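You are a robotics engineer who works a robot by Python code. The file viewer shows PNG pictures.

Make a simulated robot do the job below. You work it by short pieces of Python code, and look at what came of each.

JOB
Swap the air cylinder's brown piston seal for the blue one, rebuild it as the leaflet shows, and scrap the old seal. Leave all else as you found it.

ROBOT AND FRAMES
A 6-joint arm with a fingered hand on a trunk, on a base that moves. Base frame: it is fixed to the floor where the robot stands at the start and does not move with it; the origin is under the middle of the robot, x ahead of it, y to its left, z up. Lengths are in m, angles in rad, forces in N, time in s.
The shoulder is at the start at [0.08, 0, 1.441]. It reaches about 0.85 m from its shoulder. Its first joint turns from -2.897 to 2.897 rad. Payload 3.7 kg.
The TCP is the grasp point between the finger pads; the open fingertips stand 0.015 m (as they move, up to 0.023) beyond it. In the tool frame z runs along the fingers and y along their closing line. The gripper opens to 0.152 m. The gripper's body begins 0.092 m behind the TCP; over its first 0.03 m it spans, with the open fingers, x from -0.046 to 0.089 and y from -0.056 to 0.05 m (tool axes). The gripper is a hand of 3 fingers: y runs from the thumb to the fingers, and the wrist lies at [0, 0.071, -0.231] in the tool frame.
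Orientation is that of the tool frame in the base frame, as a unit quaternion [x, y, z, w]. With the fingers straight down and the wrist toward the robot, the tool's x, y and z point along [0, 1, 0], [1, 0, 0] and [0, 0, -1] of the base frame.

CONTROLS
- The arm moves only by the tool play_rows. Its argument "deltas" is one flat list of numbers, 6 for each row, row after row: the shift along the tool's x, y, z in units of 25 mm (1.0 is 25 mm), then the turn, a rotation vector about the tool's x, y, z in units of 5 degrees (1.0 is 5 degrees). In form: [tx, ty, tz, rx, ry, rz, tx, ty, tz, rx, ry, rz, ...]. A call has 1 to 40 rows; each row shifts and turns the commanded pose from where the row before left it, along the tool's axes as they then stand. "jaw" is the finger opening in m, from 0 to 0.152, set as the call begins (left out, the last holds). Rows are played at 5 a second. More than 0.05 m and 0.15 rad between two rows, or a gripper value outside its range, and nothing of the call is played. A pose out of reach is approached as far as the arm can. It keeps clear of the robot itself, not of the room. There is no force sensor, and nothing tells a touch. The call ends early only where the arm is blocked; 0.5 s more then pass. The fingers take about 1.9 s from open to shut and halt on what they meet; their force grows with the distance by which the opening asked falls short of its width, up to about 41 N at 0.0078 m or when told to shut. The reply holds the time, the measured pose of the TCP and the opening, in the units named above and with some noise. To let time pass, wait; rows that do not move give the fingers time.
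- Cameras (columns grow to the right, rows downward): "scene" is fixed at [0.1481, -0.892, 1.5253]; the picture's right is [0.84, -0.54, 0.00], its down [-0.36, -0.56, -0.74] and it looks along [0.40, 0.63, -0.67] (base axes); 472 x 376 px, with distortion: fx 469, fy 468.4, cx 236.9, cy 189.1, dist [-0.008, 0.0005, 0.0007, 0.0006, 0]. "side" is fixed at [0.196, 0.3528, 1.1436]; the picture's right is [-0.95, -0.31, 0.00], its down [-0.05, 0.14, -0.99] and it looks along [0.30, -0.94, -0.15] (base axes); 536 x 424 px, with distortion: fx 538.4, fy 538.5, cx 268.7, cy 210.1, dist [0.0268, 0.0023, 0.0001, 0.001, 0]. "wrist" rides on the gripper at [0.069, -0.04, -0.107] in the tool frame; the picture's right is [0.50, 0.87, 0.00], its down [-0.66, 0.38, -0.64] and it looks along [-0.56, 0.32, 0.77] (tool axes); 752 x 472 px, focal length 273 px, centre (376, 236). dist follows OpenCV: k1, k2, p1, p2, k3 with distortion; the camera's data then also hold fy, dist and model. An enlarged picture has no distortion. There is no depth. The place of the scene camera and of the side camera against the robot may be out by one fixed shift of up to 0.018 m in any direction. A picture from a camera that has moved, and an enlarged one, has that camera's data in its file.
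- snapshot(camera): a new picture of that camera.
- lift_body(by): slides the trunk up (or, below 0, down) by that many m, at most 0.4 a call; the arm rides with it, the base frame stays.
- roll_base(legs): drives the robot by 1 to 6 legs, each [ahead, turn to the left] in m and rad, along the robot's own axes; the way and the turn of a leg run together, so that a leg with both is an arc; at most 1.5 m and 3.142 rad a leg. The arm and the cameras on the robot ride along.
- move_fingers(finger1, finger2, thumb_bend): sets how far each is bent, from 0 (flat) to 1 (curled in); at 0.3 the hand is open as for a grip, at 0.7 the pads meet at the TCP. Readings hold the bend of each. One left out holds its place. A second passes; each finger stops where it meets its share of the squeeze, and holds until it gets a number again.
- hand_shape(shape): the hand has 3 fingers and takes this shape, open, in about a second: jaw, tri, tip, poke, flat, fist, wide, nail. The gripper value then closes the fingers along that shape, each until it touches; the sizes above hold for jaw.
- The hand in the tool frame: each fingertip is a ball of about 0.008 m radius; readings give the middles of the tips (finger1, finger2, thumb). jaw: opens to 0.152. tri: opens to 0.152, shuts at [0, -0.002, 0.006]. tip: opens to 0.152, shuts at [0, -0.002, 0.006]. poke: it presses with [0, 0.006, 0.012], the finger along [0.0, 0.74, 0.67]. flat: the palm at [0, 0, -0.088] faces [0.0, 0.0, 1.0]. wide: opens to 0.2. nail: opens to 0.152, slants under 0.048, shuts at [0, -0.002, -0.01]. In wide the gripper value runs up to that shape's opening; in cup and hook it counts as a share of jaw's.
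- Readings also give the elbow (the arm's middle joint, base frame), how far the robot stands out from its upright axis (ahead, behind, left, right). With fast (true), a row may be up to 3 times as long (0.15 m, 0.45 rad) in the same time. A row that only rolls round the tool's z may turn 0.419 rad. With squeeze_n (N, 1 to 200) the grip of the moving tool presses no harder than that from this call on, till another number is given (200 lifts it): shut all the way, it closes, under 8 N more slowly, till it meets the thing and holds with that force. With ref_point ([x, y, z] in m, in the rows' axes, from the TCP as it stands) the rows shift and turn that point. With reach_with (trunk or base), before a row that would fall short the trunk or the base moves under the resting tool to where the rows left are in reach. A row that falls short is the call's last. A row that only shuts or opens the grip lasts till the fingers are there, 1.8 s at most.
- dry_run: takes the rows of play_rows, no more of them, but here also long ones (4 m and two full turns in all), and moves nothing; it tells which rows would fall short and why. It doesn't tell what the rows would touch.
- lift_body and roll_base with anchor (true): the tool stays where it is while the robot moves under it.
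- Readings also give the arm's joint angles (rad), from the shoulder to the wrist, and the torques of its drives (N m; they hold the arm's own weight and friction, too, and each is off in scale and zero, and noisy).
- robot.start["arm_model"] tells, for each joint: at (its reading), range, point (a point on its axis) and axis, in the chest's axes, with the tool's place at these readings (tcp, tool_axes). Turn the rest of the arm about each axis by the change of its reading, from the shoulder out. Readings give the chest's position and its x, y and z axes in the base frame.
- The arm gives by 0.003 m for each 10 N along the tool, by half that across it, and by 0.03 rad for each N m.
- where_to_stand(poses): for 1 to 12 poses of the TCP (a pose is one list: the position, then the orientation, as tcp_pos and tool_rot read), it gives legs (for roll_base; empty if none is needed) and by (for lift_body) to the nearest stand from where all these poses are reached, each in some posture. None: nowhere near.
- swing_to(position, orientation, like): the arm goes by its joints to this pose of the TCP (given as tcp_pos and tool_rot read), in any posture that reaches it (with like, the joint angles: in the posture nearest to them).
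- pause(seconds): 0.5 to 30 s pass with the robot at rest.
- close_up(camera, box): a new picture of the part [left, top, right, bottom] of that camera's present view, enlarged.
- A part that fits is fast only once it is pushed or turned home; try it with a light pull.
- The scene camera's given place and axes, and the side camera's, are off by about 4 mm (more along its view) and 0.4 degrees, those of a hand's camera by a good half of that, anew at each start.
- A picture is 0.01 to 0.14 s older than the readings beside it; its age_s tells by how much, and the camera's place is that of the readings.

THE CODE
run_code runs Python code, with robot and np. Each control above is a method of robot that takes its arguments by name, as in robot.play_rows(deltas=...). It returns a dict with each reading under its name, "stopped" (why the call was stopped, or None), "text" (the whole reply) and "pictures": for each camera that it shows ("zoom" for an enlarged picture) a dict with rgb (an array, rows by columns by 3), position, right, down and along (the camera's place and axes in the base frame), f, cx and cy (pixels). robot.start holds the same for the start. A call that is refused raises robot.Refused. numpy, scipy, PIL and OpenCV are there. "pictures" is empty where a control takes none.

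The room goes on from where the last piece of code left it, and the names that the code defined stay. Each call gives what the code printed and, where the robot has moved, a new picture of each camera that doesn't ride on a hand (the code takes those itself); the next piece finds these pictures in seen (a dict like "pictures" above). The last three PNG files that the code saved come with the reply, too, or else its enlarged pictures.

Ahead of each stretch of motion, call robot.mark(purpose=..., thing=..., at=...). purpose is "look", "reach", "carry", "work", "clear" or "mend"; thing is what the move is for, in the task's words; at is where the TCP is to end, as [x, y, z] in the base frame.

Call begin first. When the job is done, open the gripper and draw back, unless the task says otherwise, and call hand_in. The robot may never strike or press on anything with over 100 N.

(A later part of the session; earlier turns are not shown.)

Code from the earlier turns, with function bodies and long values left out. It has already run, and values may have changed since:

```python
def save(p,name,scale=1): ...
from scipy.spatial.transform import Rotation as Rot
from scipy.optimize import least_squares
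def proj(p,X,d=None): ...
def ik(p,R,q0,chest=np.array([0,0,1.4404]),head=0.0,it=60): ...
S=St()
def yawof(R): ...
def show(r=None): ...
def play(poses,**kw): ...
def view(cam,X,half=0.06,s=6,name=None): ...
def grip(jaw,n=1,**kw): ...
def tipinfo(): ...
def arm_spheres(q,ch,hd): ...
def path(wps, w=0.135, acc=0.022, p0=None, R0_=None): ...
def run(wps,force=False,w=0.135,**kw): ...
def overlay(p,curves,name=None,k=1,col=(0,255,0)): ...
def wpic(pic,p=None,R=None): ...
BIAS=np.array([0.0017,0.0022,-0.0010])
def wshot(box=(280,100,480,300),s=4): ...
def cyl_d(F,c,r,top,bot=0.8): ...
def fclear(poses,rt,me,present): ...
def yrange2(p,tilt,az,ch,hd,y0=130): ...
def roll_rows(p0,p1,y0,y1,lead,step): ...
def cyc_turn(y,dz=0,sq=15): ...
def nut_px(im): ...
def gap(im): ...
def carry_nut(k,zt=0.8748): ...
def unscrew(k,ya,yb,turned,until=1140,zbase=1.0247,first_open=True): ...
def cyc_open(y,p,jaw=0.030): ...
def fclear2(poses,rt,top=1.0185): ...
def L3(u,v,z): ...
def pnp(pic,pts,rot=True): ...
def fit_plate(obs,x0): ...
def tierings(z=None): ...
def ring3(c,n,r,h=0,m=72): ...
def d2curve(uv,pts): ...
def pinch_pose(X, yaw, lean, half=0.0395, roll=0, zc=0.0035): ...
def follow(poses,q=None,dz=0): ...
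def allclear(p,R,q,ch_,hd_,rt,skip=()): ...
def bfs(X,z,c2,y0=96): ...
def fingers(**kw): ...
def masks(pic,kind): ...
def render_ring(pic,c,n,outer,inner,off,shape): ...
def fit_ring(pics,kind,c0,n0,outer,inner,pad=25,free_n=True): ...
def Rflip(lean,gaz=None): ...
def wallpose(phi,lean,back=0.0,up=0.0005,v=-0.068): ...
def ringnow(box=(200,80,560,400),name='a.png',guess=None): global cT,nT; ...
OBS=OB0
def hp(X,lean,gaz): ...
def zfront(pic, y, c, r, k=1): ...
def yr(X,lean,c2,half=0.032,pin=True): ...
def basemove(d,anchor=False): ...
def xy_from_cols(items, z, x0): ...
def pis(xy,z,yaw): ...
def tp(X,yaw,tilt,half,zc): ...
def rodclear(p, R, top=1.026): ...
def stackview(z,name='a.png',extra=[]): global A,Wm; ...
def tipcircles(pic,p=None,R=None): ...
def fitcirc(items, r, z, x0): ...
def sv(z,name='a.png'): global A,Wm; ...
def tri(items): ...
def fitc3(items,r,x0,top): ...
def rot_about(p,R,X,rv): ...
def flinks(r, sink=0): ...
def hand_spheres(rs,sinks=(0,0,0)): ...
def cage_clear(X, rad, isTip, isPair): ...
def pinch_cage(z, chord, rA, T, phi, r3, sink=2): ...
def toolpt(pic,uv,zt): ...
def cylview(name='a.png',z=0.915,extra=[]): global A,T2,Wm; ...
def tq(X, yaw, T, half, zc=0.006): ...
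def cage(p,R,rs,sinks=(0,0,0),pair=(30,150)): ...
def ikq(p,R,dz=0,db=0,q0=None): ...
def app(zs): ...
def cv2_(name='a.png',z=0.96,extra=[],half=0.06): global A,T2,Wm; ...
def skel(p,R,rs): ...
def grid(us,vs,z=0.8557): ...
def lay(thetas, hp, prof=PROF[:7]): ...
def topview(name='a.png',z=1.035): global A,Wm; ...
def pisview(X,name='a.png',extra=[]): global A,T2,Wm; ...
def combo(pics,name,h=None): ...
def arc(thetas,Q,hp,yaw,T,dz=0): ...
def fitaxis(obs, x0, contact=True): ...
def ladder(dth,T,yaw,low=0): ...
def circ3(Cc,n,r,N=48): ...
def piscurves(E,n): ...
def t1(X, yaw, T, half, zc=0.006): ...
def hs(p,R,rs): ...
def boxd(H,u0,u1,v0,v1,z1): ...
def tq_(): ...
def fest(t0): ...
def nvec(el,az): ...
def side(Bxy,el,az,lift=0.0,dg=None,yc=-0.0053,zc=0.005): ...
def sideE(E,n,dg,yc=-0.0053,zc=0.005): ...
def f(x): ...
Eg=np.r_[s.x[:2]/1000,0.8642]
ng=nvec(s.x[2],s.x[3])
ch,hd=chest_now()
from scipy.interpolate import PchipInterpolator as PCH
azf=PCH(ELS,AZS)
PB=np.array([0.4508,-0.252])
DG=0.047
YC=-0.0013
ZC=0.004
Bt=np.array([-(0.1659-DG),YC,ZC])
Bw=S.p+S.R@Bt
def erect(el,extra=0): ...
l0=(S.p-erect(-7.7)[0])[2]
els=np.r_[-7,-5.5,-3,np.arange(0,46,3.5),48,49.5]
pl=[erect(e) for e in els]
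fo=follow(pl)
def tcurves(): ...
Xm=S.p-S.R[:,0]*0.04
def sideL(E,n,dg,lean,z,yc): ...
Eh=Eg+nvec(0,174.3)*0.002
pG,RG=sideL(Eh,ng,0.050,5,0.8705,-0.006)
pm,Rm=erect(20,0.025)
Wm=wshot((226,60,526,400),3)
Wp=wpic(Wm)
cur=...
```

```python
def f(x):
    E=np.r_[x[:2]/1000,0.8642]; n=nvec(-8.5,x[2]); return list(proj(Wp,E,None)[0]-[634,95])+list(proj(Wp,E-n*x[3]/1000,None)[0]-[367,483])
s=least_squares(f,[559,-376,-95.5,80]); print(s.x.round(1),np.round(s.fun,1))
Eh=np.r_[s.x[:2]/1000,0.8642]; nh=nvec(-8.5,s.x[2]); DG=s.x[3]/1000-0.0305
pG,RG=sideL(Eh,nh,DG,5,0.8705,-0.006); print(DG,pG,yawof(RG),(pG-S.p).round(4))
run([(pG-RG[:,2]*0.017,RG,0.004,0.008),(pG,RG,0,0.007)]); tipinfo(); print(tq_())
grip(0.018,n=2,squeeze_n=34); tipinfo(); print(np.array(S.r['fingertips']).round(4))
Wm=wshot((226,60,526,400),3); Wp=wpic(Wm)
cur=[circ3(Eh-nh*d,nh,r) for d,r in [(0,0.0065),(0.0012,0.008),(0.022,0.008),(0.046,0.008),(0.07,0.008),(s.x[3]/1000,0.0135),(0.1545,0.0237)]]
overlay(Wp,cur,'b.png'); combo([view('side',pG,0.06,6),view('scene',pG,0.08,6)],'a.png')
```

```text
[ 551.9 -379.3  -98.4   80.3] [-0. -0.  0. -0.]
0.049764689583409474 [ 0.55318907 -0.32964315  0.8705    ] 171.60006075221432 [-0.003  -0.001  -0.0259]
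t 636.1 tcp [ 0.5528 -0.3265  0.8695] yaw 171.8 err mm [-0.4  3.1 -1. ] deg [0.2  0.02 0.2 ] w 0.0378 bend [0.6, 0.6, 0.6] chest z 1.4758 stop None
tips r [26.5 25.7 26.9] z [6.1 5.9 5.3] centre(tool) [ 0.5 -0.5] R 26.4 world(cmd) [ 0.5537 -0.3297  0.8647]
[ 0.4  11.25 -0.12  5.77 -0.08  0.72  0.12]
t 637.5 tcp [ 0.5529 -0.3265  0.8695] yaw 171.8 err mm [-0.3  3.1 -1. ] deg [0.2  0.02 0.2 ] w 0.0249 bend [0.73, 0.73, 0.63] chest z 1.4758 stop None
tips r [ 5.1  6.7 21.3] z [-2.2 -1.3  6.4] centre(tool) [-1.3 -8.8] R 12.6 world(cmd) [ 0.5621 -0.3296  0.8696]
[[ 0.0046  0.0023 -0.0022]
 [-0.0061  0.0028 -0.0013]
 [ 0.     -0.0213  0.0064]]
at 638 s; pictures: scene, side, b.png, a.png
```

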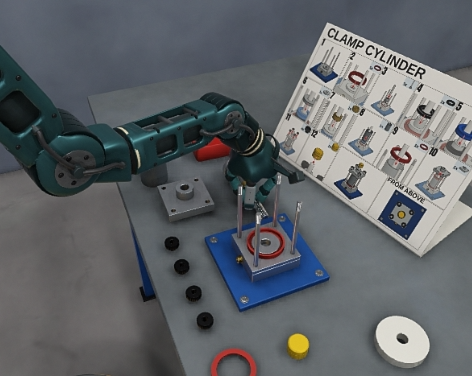

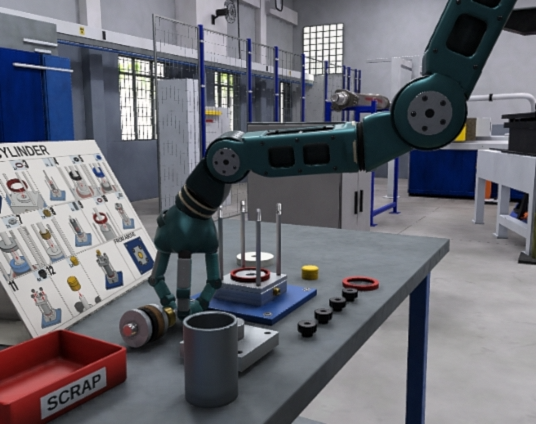

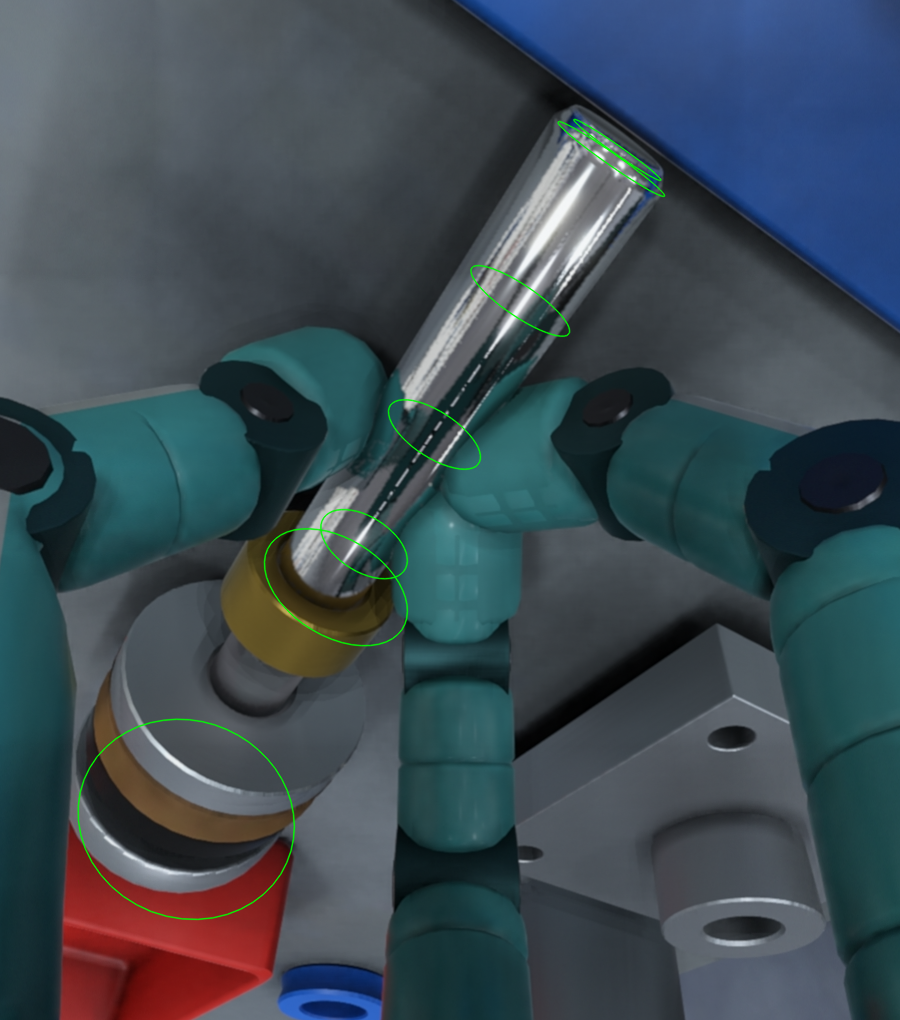

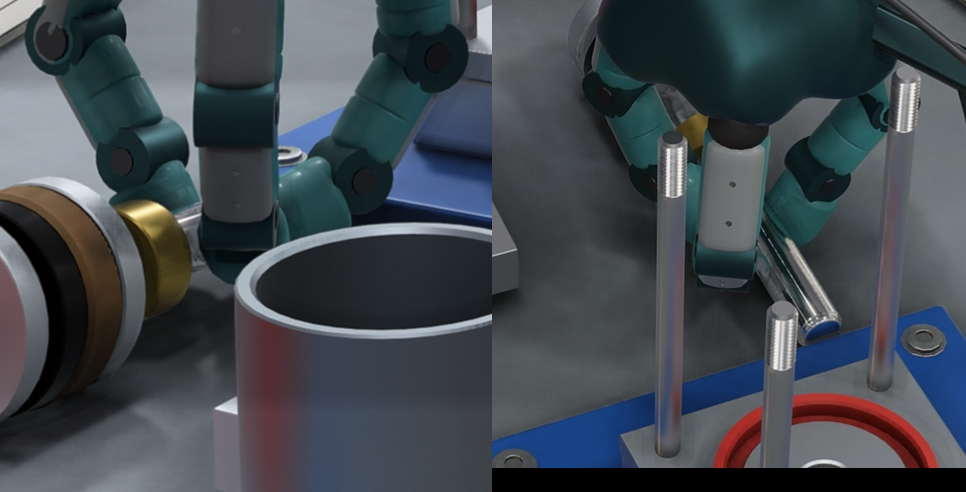

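```python
robot.mark(purpose='carry',thing='piston',at=[0.444,-0.254,1.004])
DG=0.053; YC=-0.0125; ZC=-0.0066
Bt=np.array([-(0.1659-DG),YC,ZC]); Bw=S.p+S.R@Bt; print('stub',Bw.round(4))
azf=PCH([-5,15,35,45,55,65,75,90],[-98.4,-96,-85,-77,-66,-54,-42,-28])
def erect(el,extra=0):
    return side(Bw[:2],el,float(azf(el)),lift=l0*np.clip((3-el)/8,0,1)+0.001+extra,yc=YC,zc=ZC)
l0=0; l0=(S.p-erect(-5)[0])[2]; print('l0',l0,(erect(-5)[0]-S.p).round(4))
pl=[erect(e) for e in np.r_[-4,-2,1,4.5,8,11.5,15,18.5,22,24,25]]
fo=follow([erect(e) for e in np.arange(-4,91,3.5)]); print([round(e*1000) for _,e in fo],min(q[6] for q,_ in fo),min(q[3] for q,_ in fo))
play(pl); show(); tipinfo()
Wm=wshot((226,60,526,400),3); Wp=wpic(Wm)
overlay(Wp,tcurves(),'b.png'); Xm=S.p-S.R[:,0]*0.04
combo([overlay(view('side',Xm,0.11,5),tcurves()),overlay(view('scene',Xm,0.11,6),tcurves())],'a.png')
```

```text
stub [ 0.5819 -0.2208  0.8869]
l0 0.005758324045488261 [-0.  0.  0.]
[0, 0, 0, 0, 0, 0, 0, 0, 0, 0, 0, 0, 0, 0, 0, 0, 0, 0, 0, 0, 0, 0, 0, 0, 0, 0, 0, 0] -2.7405280452837832 0.5695435823269671
t 640.1 tcp [ 0.5677 -0.3236  0.9134] yaw 178.4 err mm [ 1.4  1.9 -1.3] deg [ 0.07 -0.11  0.04] w 0.0246 bend [0.74, 0.73, 0.62] chest z 1.4758 stop None
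tips r [ 5.4  5.9 21.7] z [-2.7 -1.1  5.8] centre(tool) [-0.2 -8.8] R 12.9 world(cmd) [ 0.5752 -0.3258  0.914 ]
at 640 s; pictures: scene, side, b.png, a.png
```

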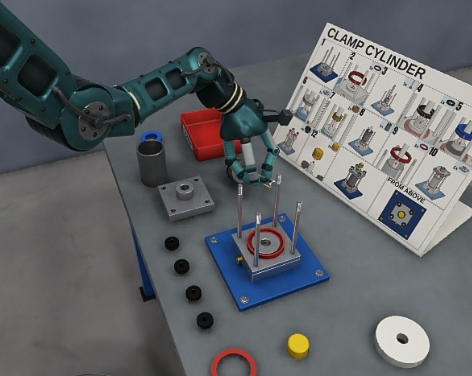

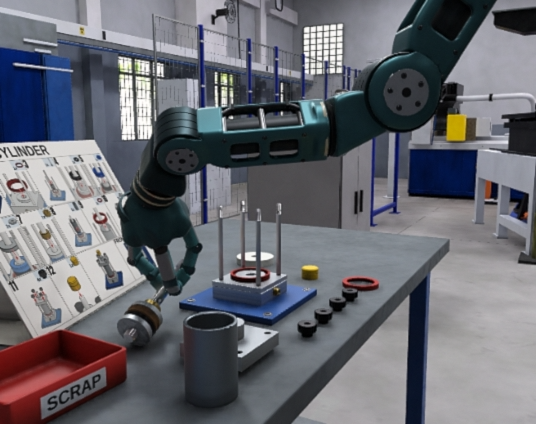

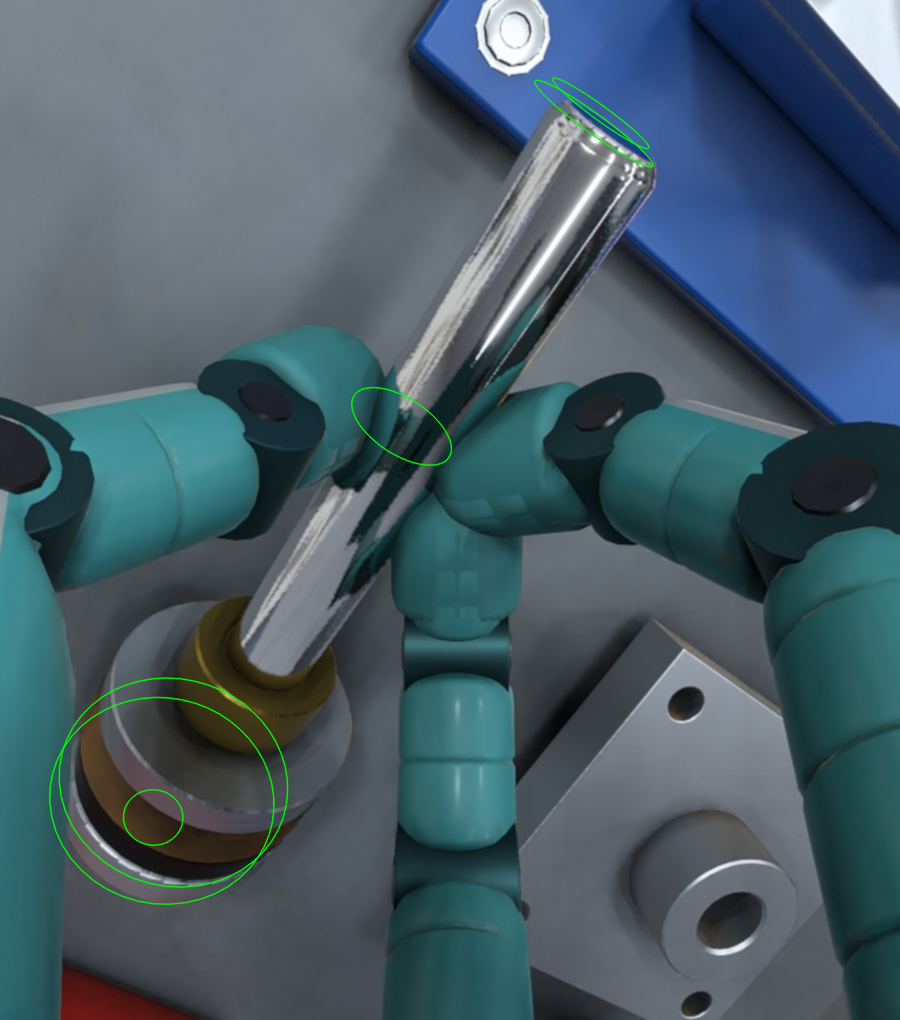

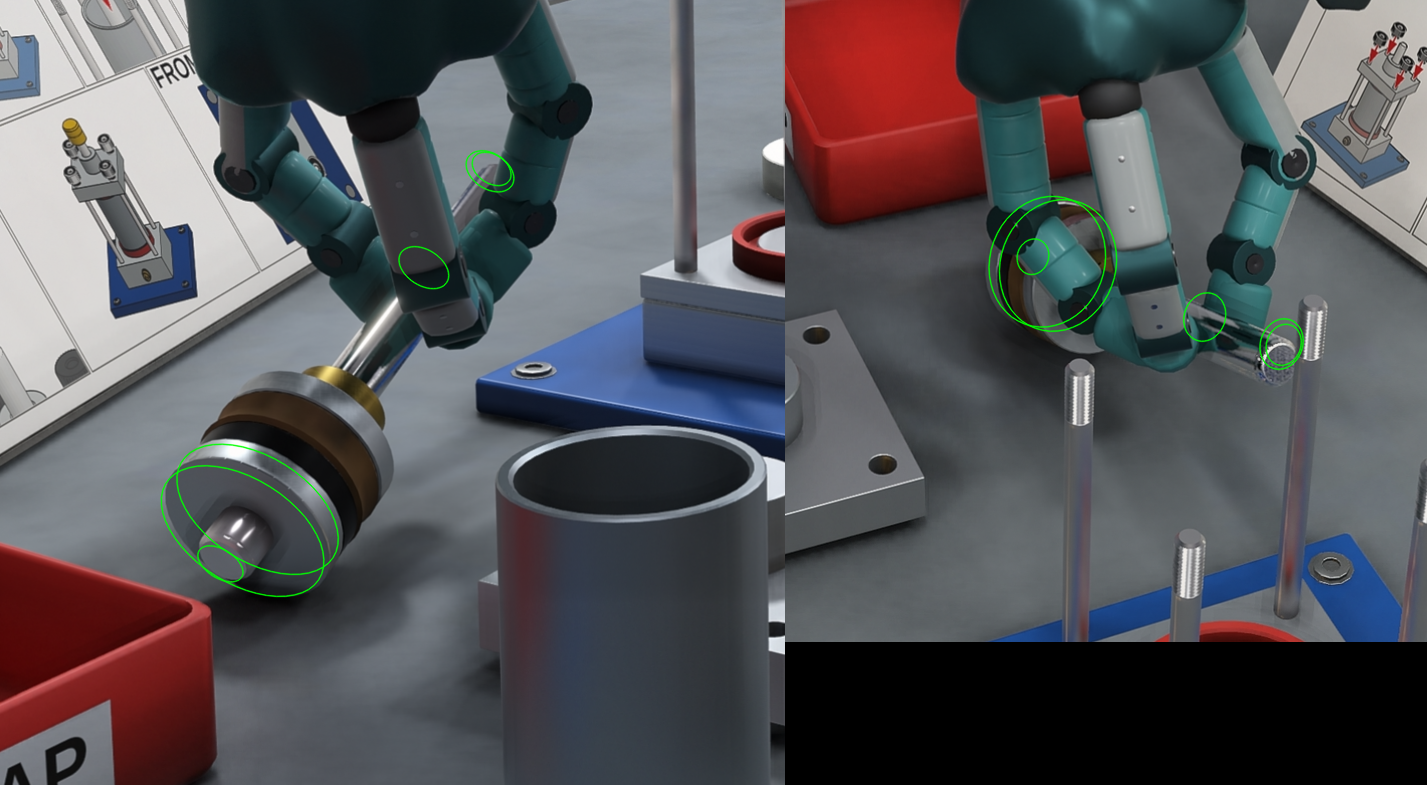

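```python
for el in (65,70,76,80,85,90):
    p,R=erect(el); q,e=ik(p+BIAS,R,fo[-5][0],ch,hd,it=100); c=allclear(p,R,q,ch,hd,0.021); k=sorted(c,key=c.get)[:3]
    F=[(nm,round(1000*cyl_d(np.array([np.r_[X-BIAS,rr]]),*OBS['barrel'][:2],0.9352))) for nm,X,rr in arm_spheres(q,ch,hd)[-5:-1]]
    print(el,p.round(3),round(e*1000,1),{a:round(c[a]*1000) for a in k},F)
pl=[erect(e) for e in np.r_[26,28,np.arange(31,73,3.2),74.7,76]]
play(pl); show(); tipinfo()
Wm=wshot((226,60,526,400),3); Wp=wpic(Wm)
overlay(Wp,tcurves(),'b.png'); Xm=S.p-S.R[:,0]*0.03
combo([overlay(view('side',Xm,0.13,5),tcurves()),overlay(view('scene',Xm,0.13,6),tcurves())],'a.png')
```

```text
65 [ 0.603 -0.272  0.959] 0.0 {'barrel': 38, 'plate': 38, 'bin': 65} [('wrist', 46), ('hand', 60), ('hand', 57), ('hand', 53)]
70 [ 0.603 -0.262  0.963] 0.0 {'barrel': 24, 'plate': 36, 'bin': 61} [('wrist', 31), ('hand', 46), ('hand', 43), ('hand', 41)]
76 [ 0.599 -0.252  0.966] 0.0 {'barrel': 6, 'plate': 32, 'bin': 56} [('wrist', 14), ('hand', 29), ('hand', 26), ('hand', 24)]
80 [ 0.595 -0.246  0.968] 0.0 {'barrel': -2, 'plate': 29, 'bin': 54} [('wrist', 5), ('hand', 18), ('hand', 16), ('hand', 12)]
85 [ 0.589 -0.24   0.969] 0.0 {'barrel': -9, 'plate': 24, 'bin': 52} [('wrist', -1), ('hand', 4), ('hand', 3), ('hand', -2)]
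90 [ 0.582 -0.235  0.97 ] 0.0 {'barrel': -18, 'plate': 16, 'table': 39} [('wrist', 0), ('hand', -10), ('hand', -11), ('hand', -10)]
t 644.1 tcp [ 0.5991 -0.25    0.9636] yaw -130.8 err mm [-0.1  2.3 -2.6] deg [ 0.18 -0.2   0.15] w 0.0243 bend [0.74, 0.73, 0.62] chest z 1.4757 stop None
tips r [ 4.8  5.9 21.7] z [-1.9 -1.1  5.8] centre(tool) [-1.8 -9.2] R 12.7 world(cmd) [ 0.6055 -0.2457  0.9642]
at 644 s; pictures: scene, side, b.png, a.png
```

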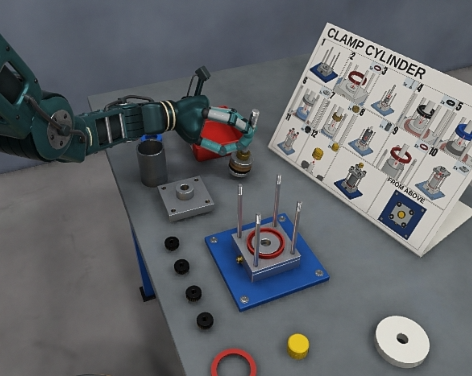

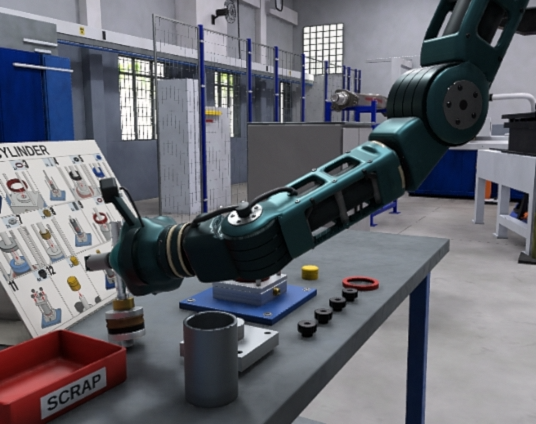

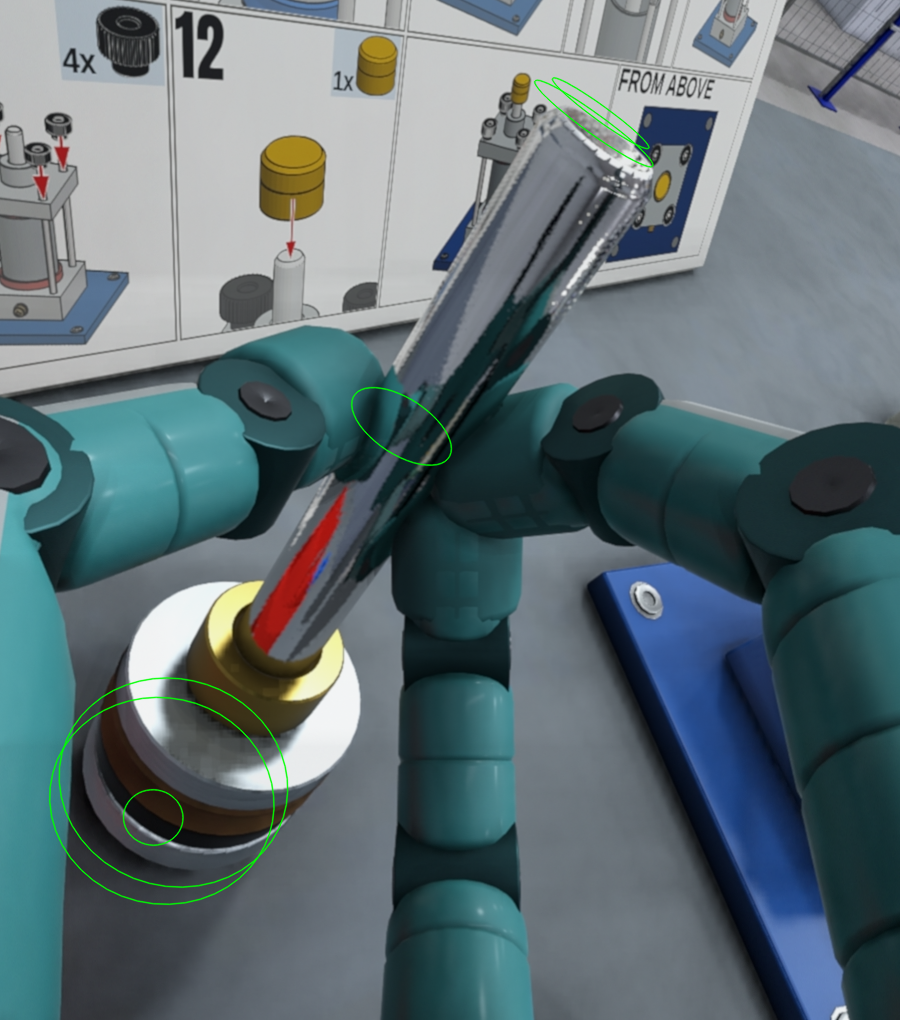

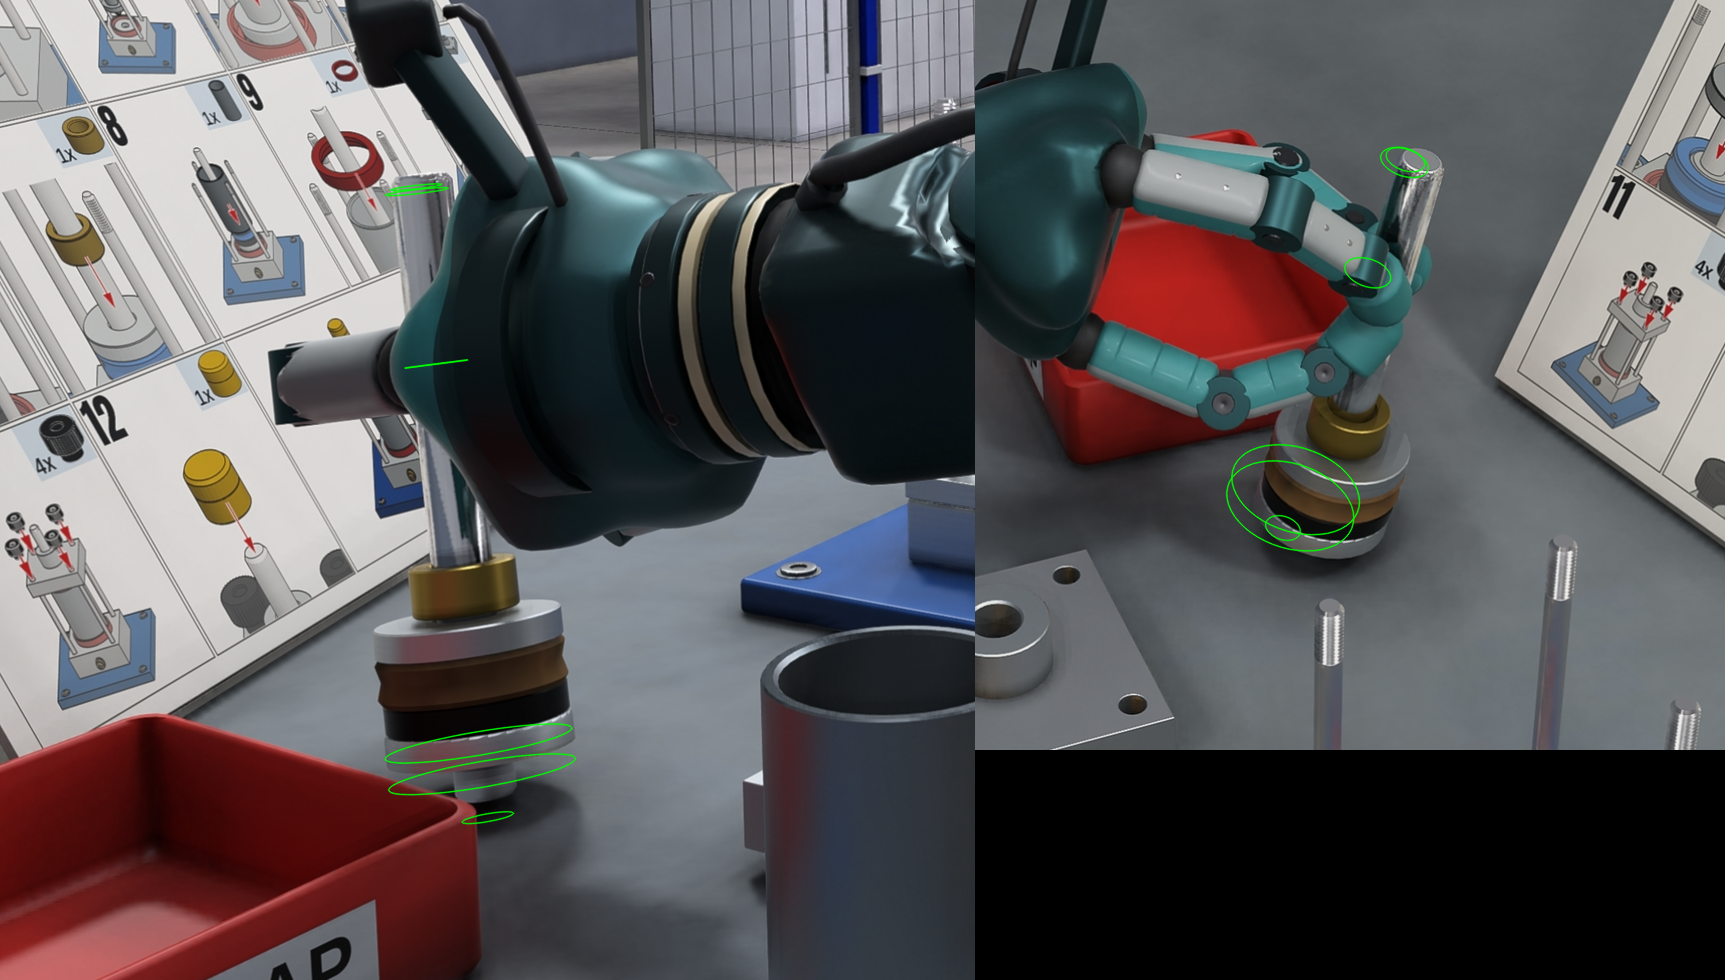

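```python
T1=view('side',Xm,0.13,5); T2=view('scene',Xm,0.13,6); Wm=wshot((226,60,526,400),3); Wp=wpic(Wm)
print(T1['rgb'].shape,T2['rgb'].shape); show()
Et=S.p+S.R@np.array([DG,YC,ZC])
E4,n4=fitaxis([(T1,1,np.array([485,795]),0.1659),(T1,1,np.array([424,178]),0.0),(T2,1,np.array([445,162]),0.0),(T2,1,np.array([376,408]),0.1052),(Wp,1,np.array([606,134]),0.0),(Wp,1,np.array([272,640]),0.1052)],np.r_[Et*1000,10,-40],contact=False)
print('stub',(E4-n4*0.1659).round(4),'tool: top',(S.R.T@(E4-S.p)).round(4),'n',(S.R.T@n4).round(3))
cur=piscurves(E4,n4)
combo([overlay(T1,cur),overlay(T2,cur)],'a.png'); overlay(Wp,cur,'b.png')
```

```text
(980, 975, 3) (750, 750, 3)
t 644.1 tcp [ 0.5991 -0.25    0.9636] yaw -130.8 err mm [-0.1  2.3 -2.6] deg [ 0.18 -0.2   0.15] w 0.0243 bend [0.74, 0.73, 0.62] chest z 1.4757 stop None
top [ 0.6133 -0.2517  1.0195] loc [0.0768 0.2237 1.0195] tilt,az [ 11.6 -41.1] res mm [ 0.1  2.7 -0.5  1.1 -1.3  0.5 -1.6  0.9  1.9 -3.1  0.9 -2.4]
stub [ 0.5883 -0.2298  0.857 ] tool: top [ 0.0543 -0.0097 -0.0029] n [ 0.999  0.001 -0.042]
at 644 s; pictures: a.png, b.png
```

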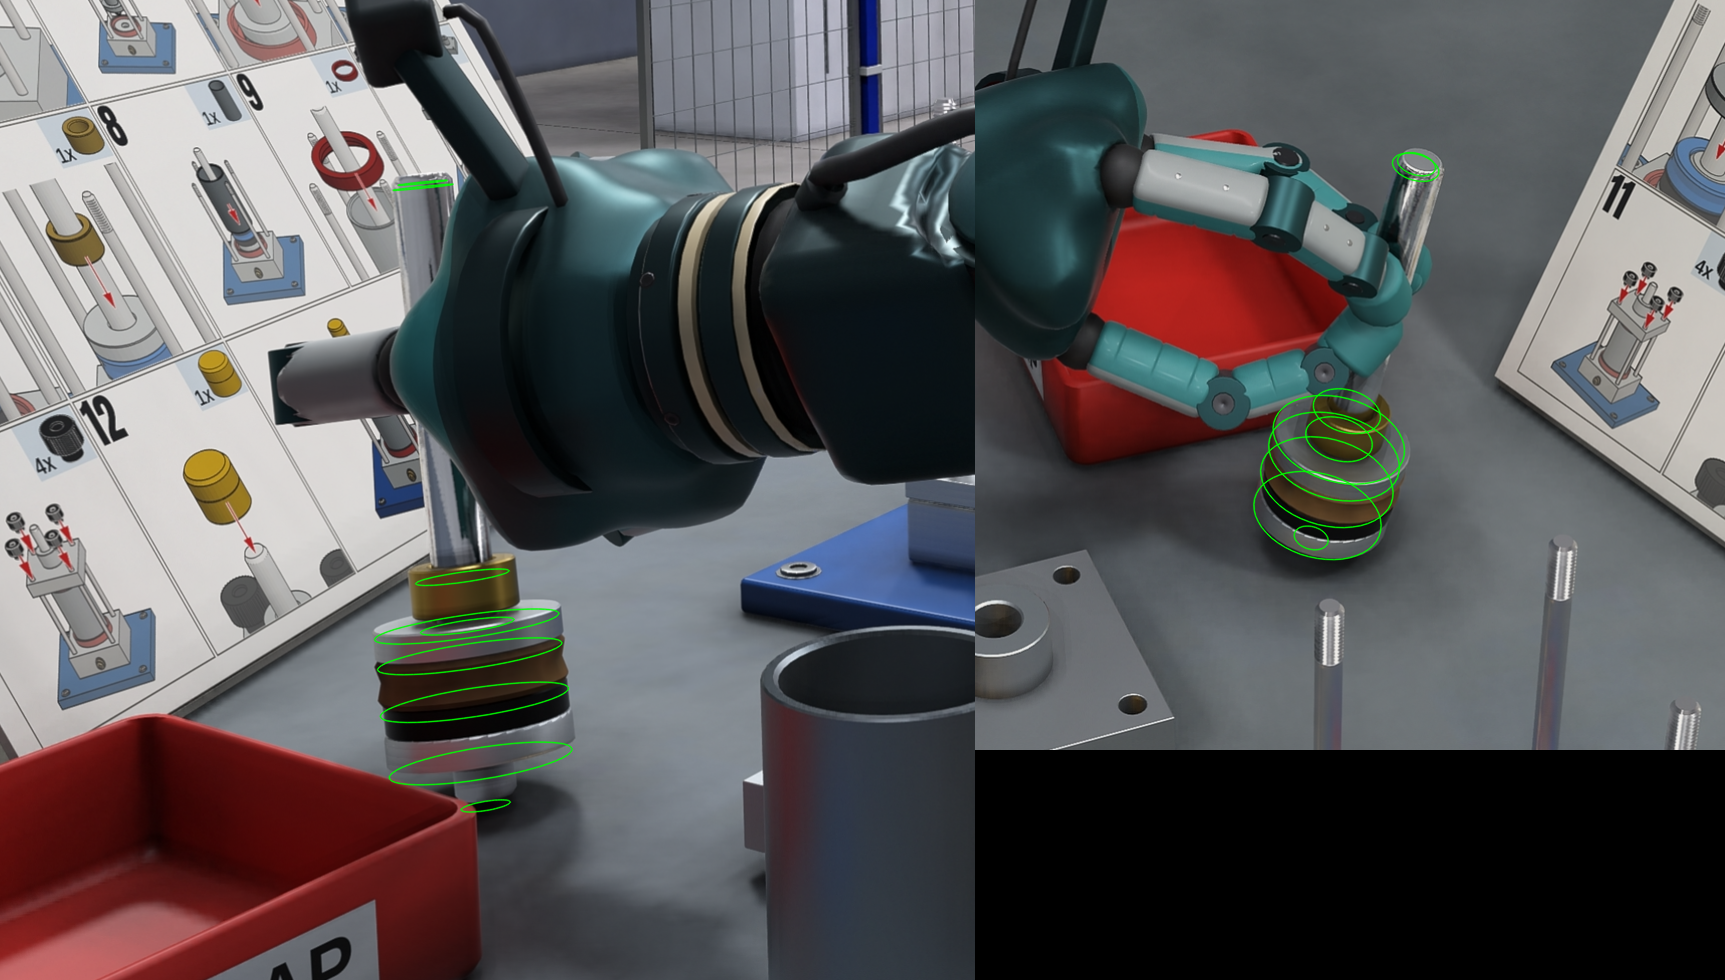

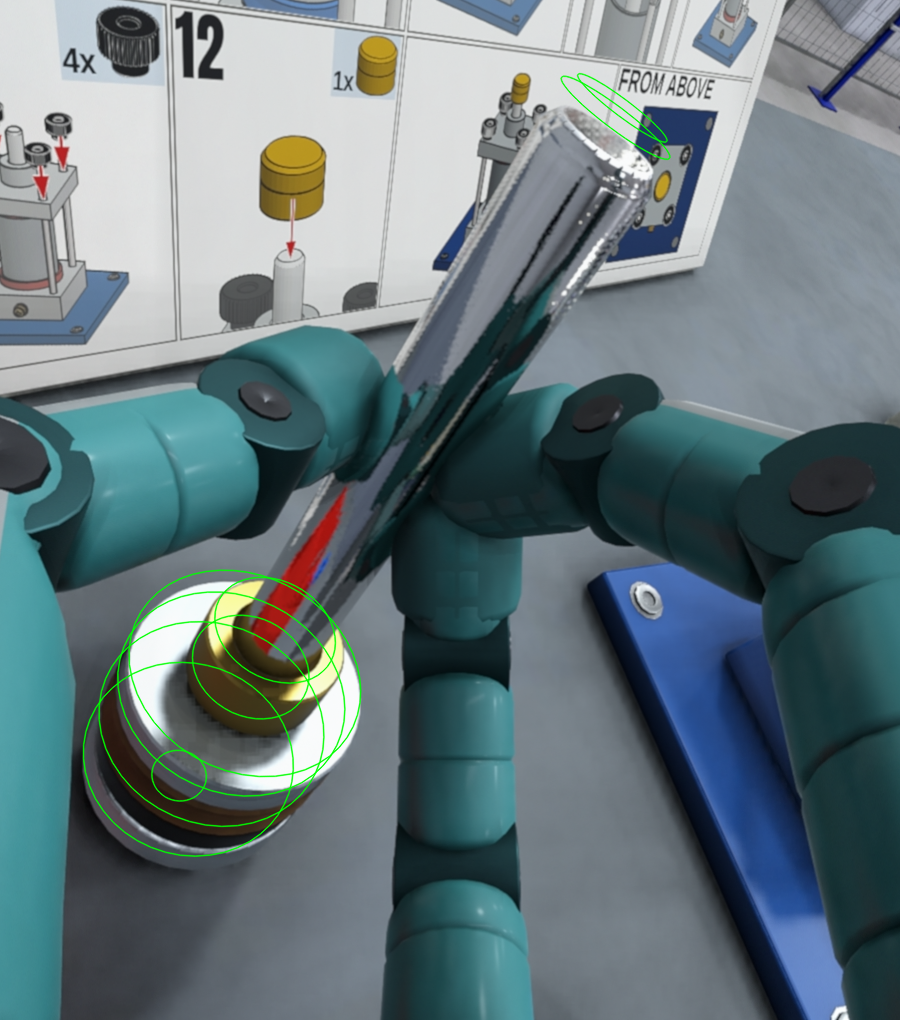

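```python
nt=S.R.T@n4; Bt=S.R.T@(E4-n4*0.1659-S.p)
def hold(B,el,az):
    x=nvec(el,az); y=nvec(0,az-90); R=np.c_[x,y,np.cross(x,y)]@Rot.align_vectors([[1,0,0]],[nt])[0].as_matrix()
    return np.array(B)-R@Bt,R
B4=E4-n4*0.1659
p,R=hold(B4,78.4,-41); print((p-S.p).round(4),np.degrees(Rot.from_matrix(R@S.R.T).magnitude()))
p1,R1=hold(B4+[0,0,0.015],84,-36); q,e=ik(p1+BIAS,R1,np.array(S.r['joint angles']),ch,hd); c=allclear(p1,R1,q,ch,hd,0.021); print(round(c['barrel']*1000),q.round(2))
run([(p1,R1,0,0.005)],w=0.04); tipinfo()
def hcur(): 
    n=S.R@nt; return piscurves(S.p+S.R@Bt+n*0.1659,n)
T1=view('side',Xm,0.13,5); Wm=wshot((226,60,526,400),3); Wp=wpic(Wm)
combo([overlay(T1,hcur()),overlay(Wp,hcur())],'a.png')
```

```text
[ 0.0001  0.     -0.    ] 0.06683469411430161
8 [-1.02  0.26  0.    0.88 -1.94 -0.68 -2.5 ]
t 645.2 tcp [ 0.5938 -0.2429  0.9827] yaw -125.8 err mm [ 1.3  2.  -0.2] deg [ 0.45 -0.07  0.2 ] w 0.0243 bend [0.74, 0.73, 0.62] chest z 1.4758 stop None
tips r [ 4.8  5.9 21.7] z [-1.9 -1.1  5.8] centre(tool) [-1.8 -9.2] R 12.7 world(cmd) [ 0.5984 -0.2379  0.981 ]
at 645 s; pictures: scene, side, a.png
```

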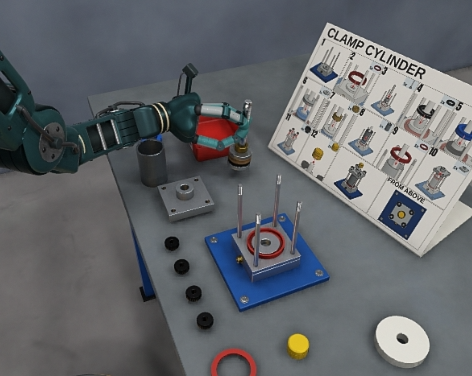

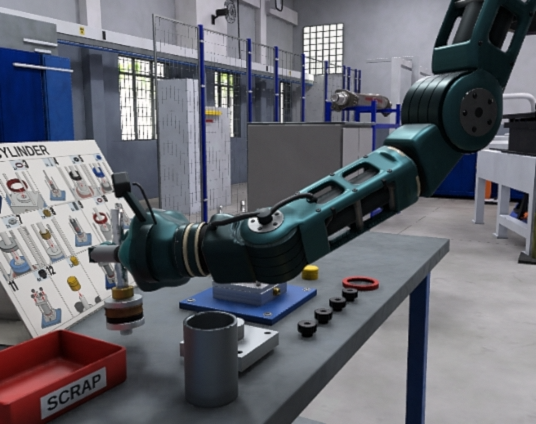

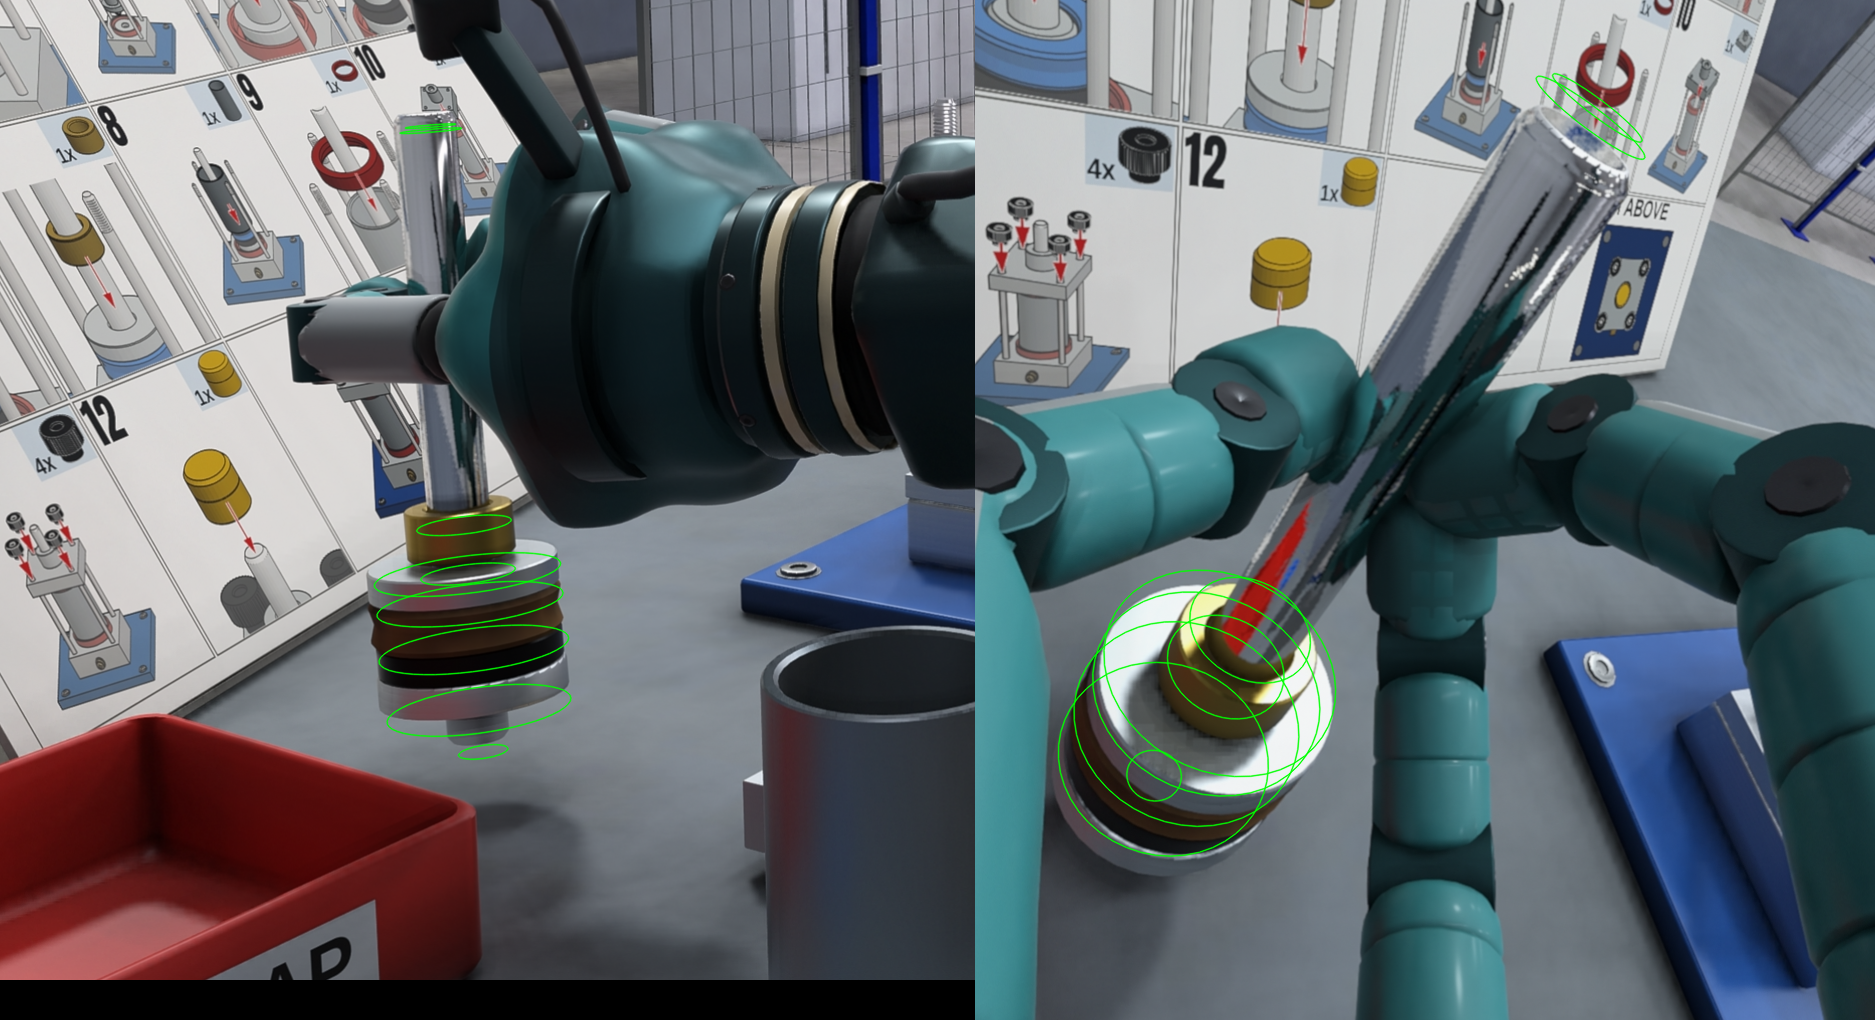

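```python
robot.mark(purpose='carry',thing='piston',at=hold(np.r_[PB,0.884],90,-28)[0].tolist())
pa,Ra=hold([B4[0]-0.02,B4[1]-0.005,0.915],90,-30); pb,Rb=hold(np.r_[PB,0.9075],90,-28)
wps=[(pa,Ra,0.025,0.012),(pb,Rb,0,0.016)]
pl=path(wps,w=0.06); fo=follow(pl); print(len(pl),max(e for _,e in fo),[round(1000*min(allclear(p,R,q,ch,hd,0.021).values())) for (p,R),(q,_) in zip(pl,fo)])
run(wps,w=0.06); tipinfo()
XB=np.r_[PB,0.94]
T1=view('side',XB,0.12,5); T2=view('scene',XB,0.12,6); Wm=wshot((200,60,560,460),3); Wp=wpic(Wm)
def bosscur(c): return [circ3(np.r_[c,0.8952],np.array([0,0,1.]),r) for r in (0.0088,0.018)]
combo([overlay(T1,hcur()+bosscur(PB)),overlay(T2,hcur()+bosscur(PB))],'a.png'); overlay(Wp,hcur()+bosscur(PB),'b.png')
```

```text
12 2.0874518063991145e-06 [17, 24, 28, 32, 34, 34, 34, 35, 38, 43, 50, 58]
t 648.1 tcp [ 0.4468 -0.2619  1.0165] yaw -117.9 err mm [ 0.1 -1.  -2.6] deg [ 0.27 -0.34  0.08] w 0.0243 bend [0.74, 0.73, 0.62] chest z 1.4757 stop None
tips r [ 4.8  5.  21.7] z [-1.9  0.   5.8] centre(tool) [-1.8 -9.2] R 12.7 world(cmd) [ 0.4521 -0.2534  1.0172]
at 648 s; pictures: scene, side, a.png, b.png
```

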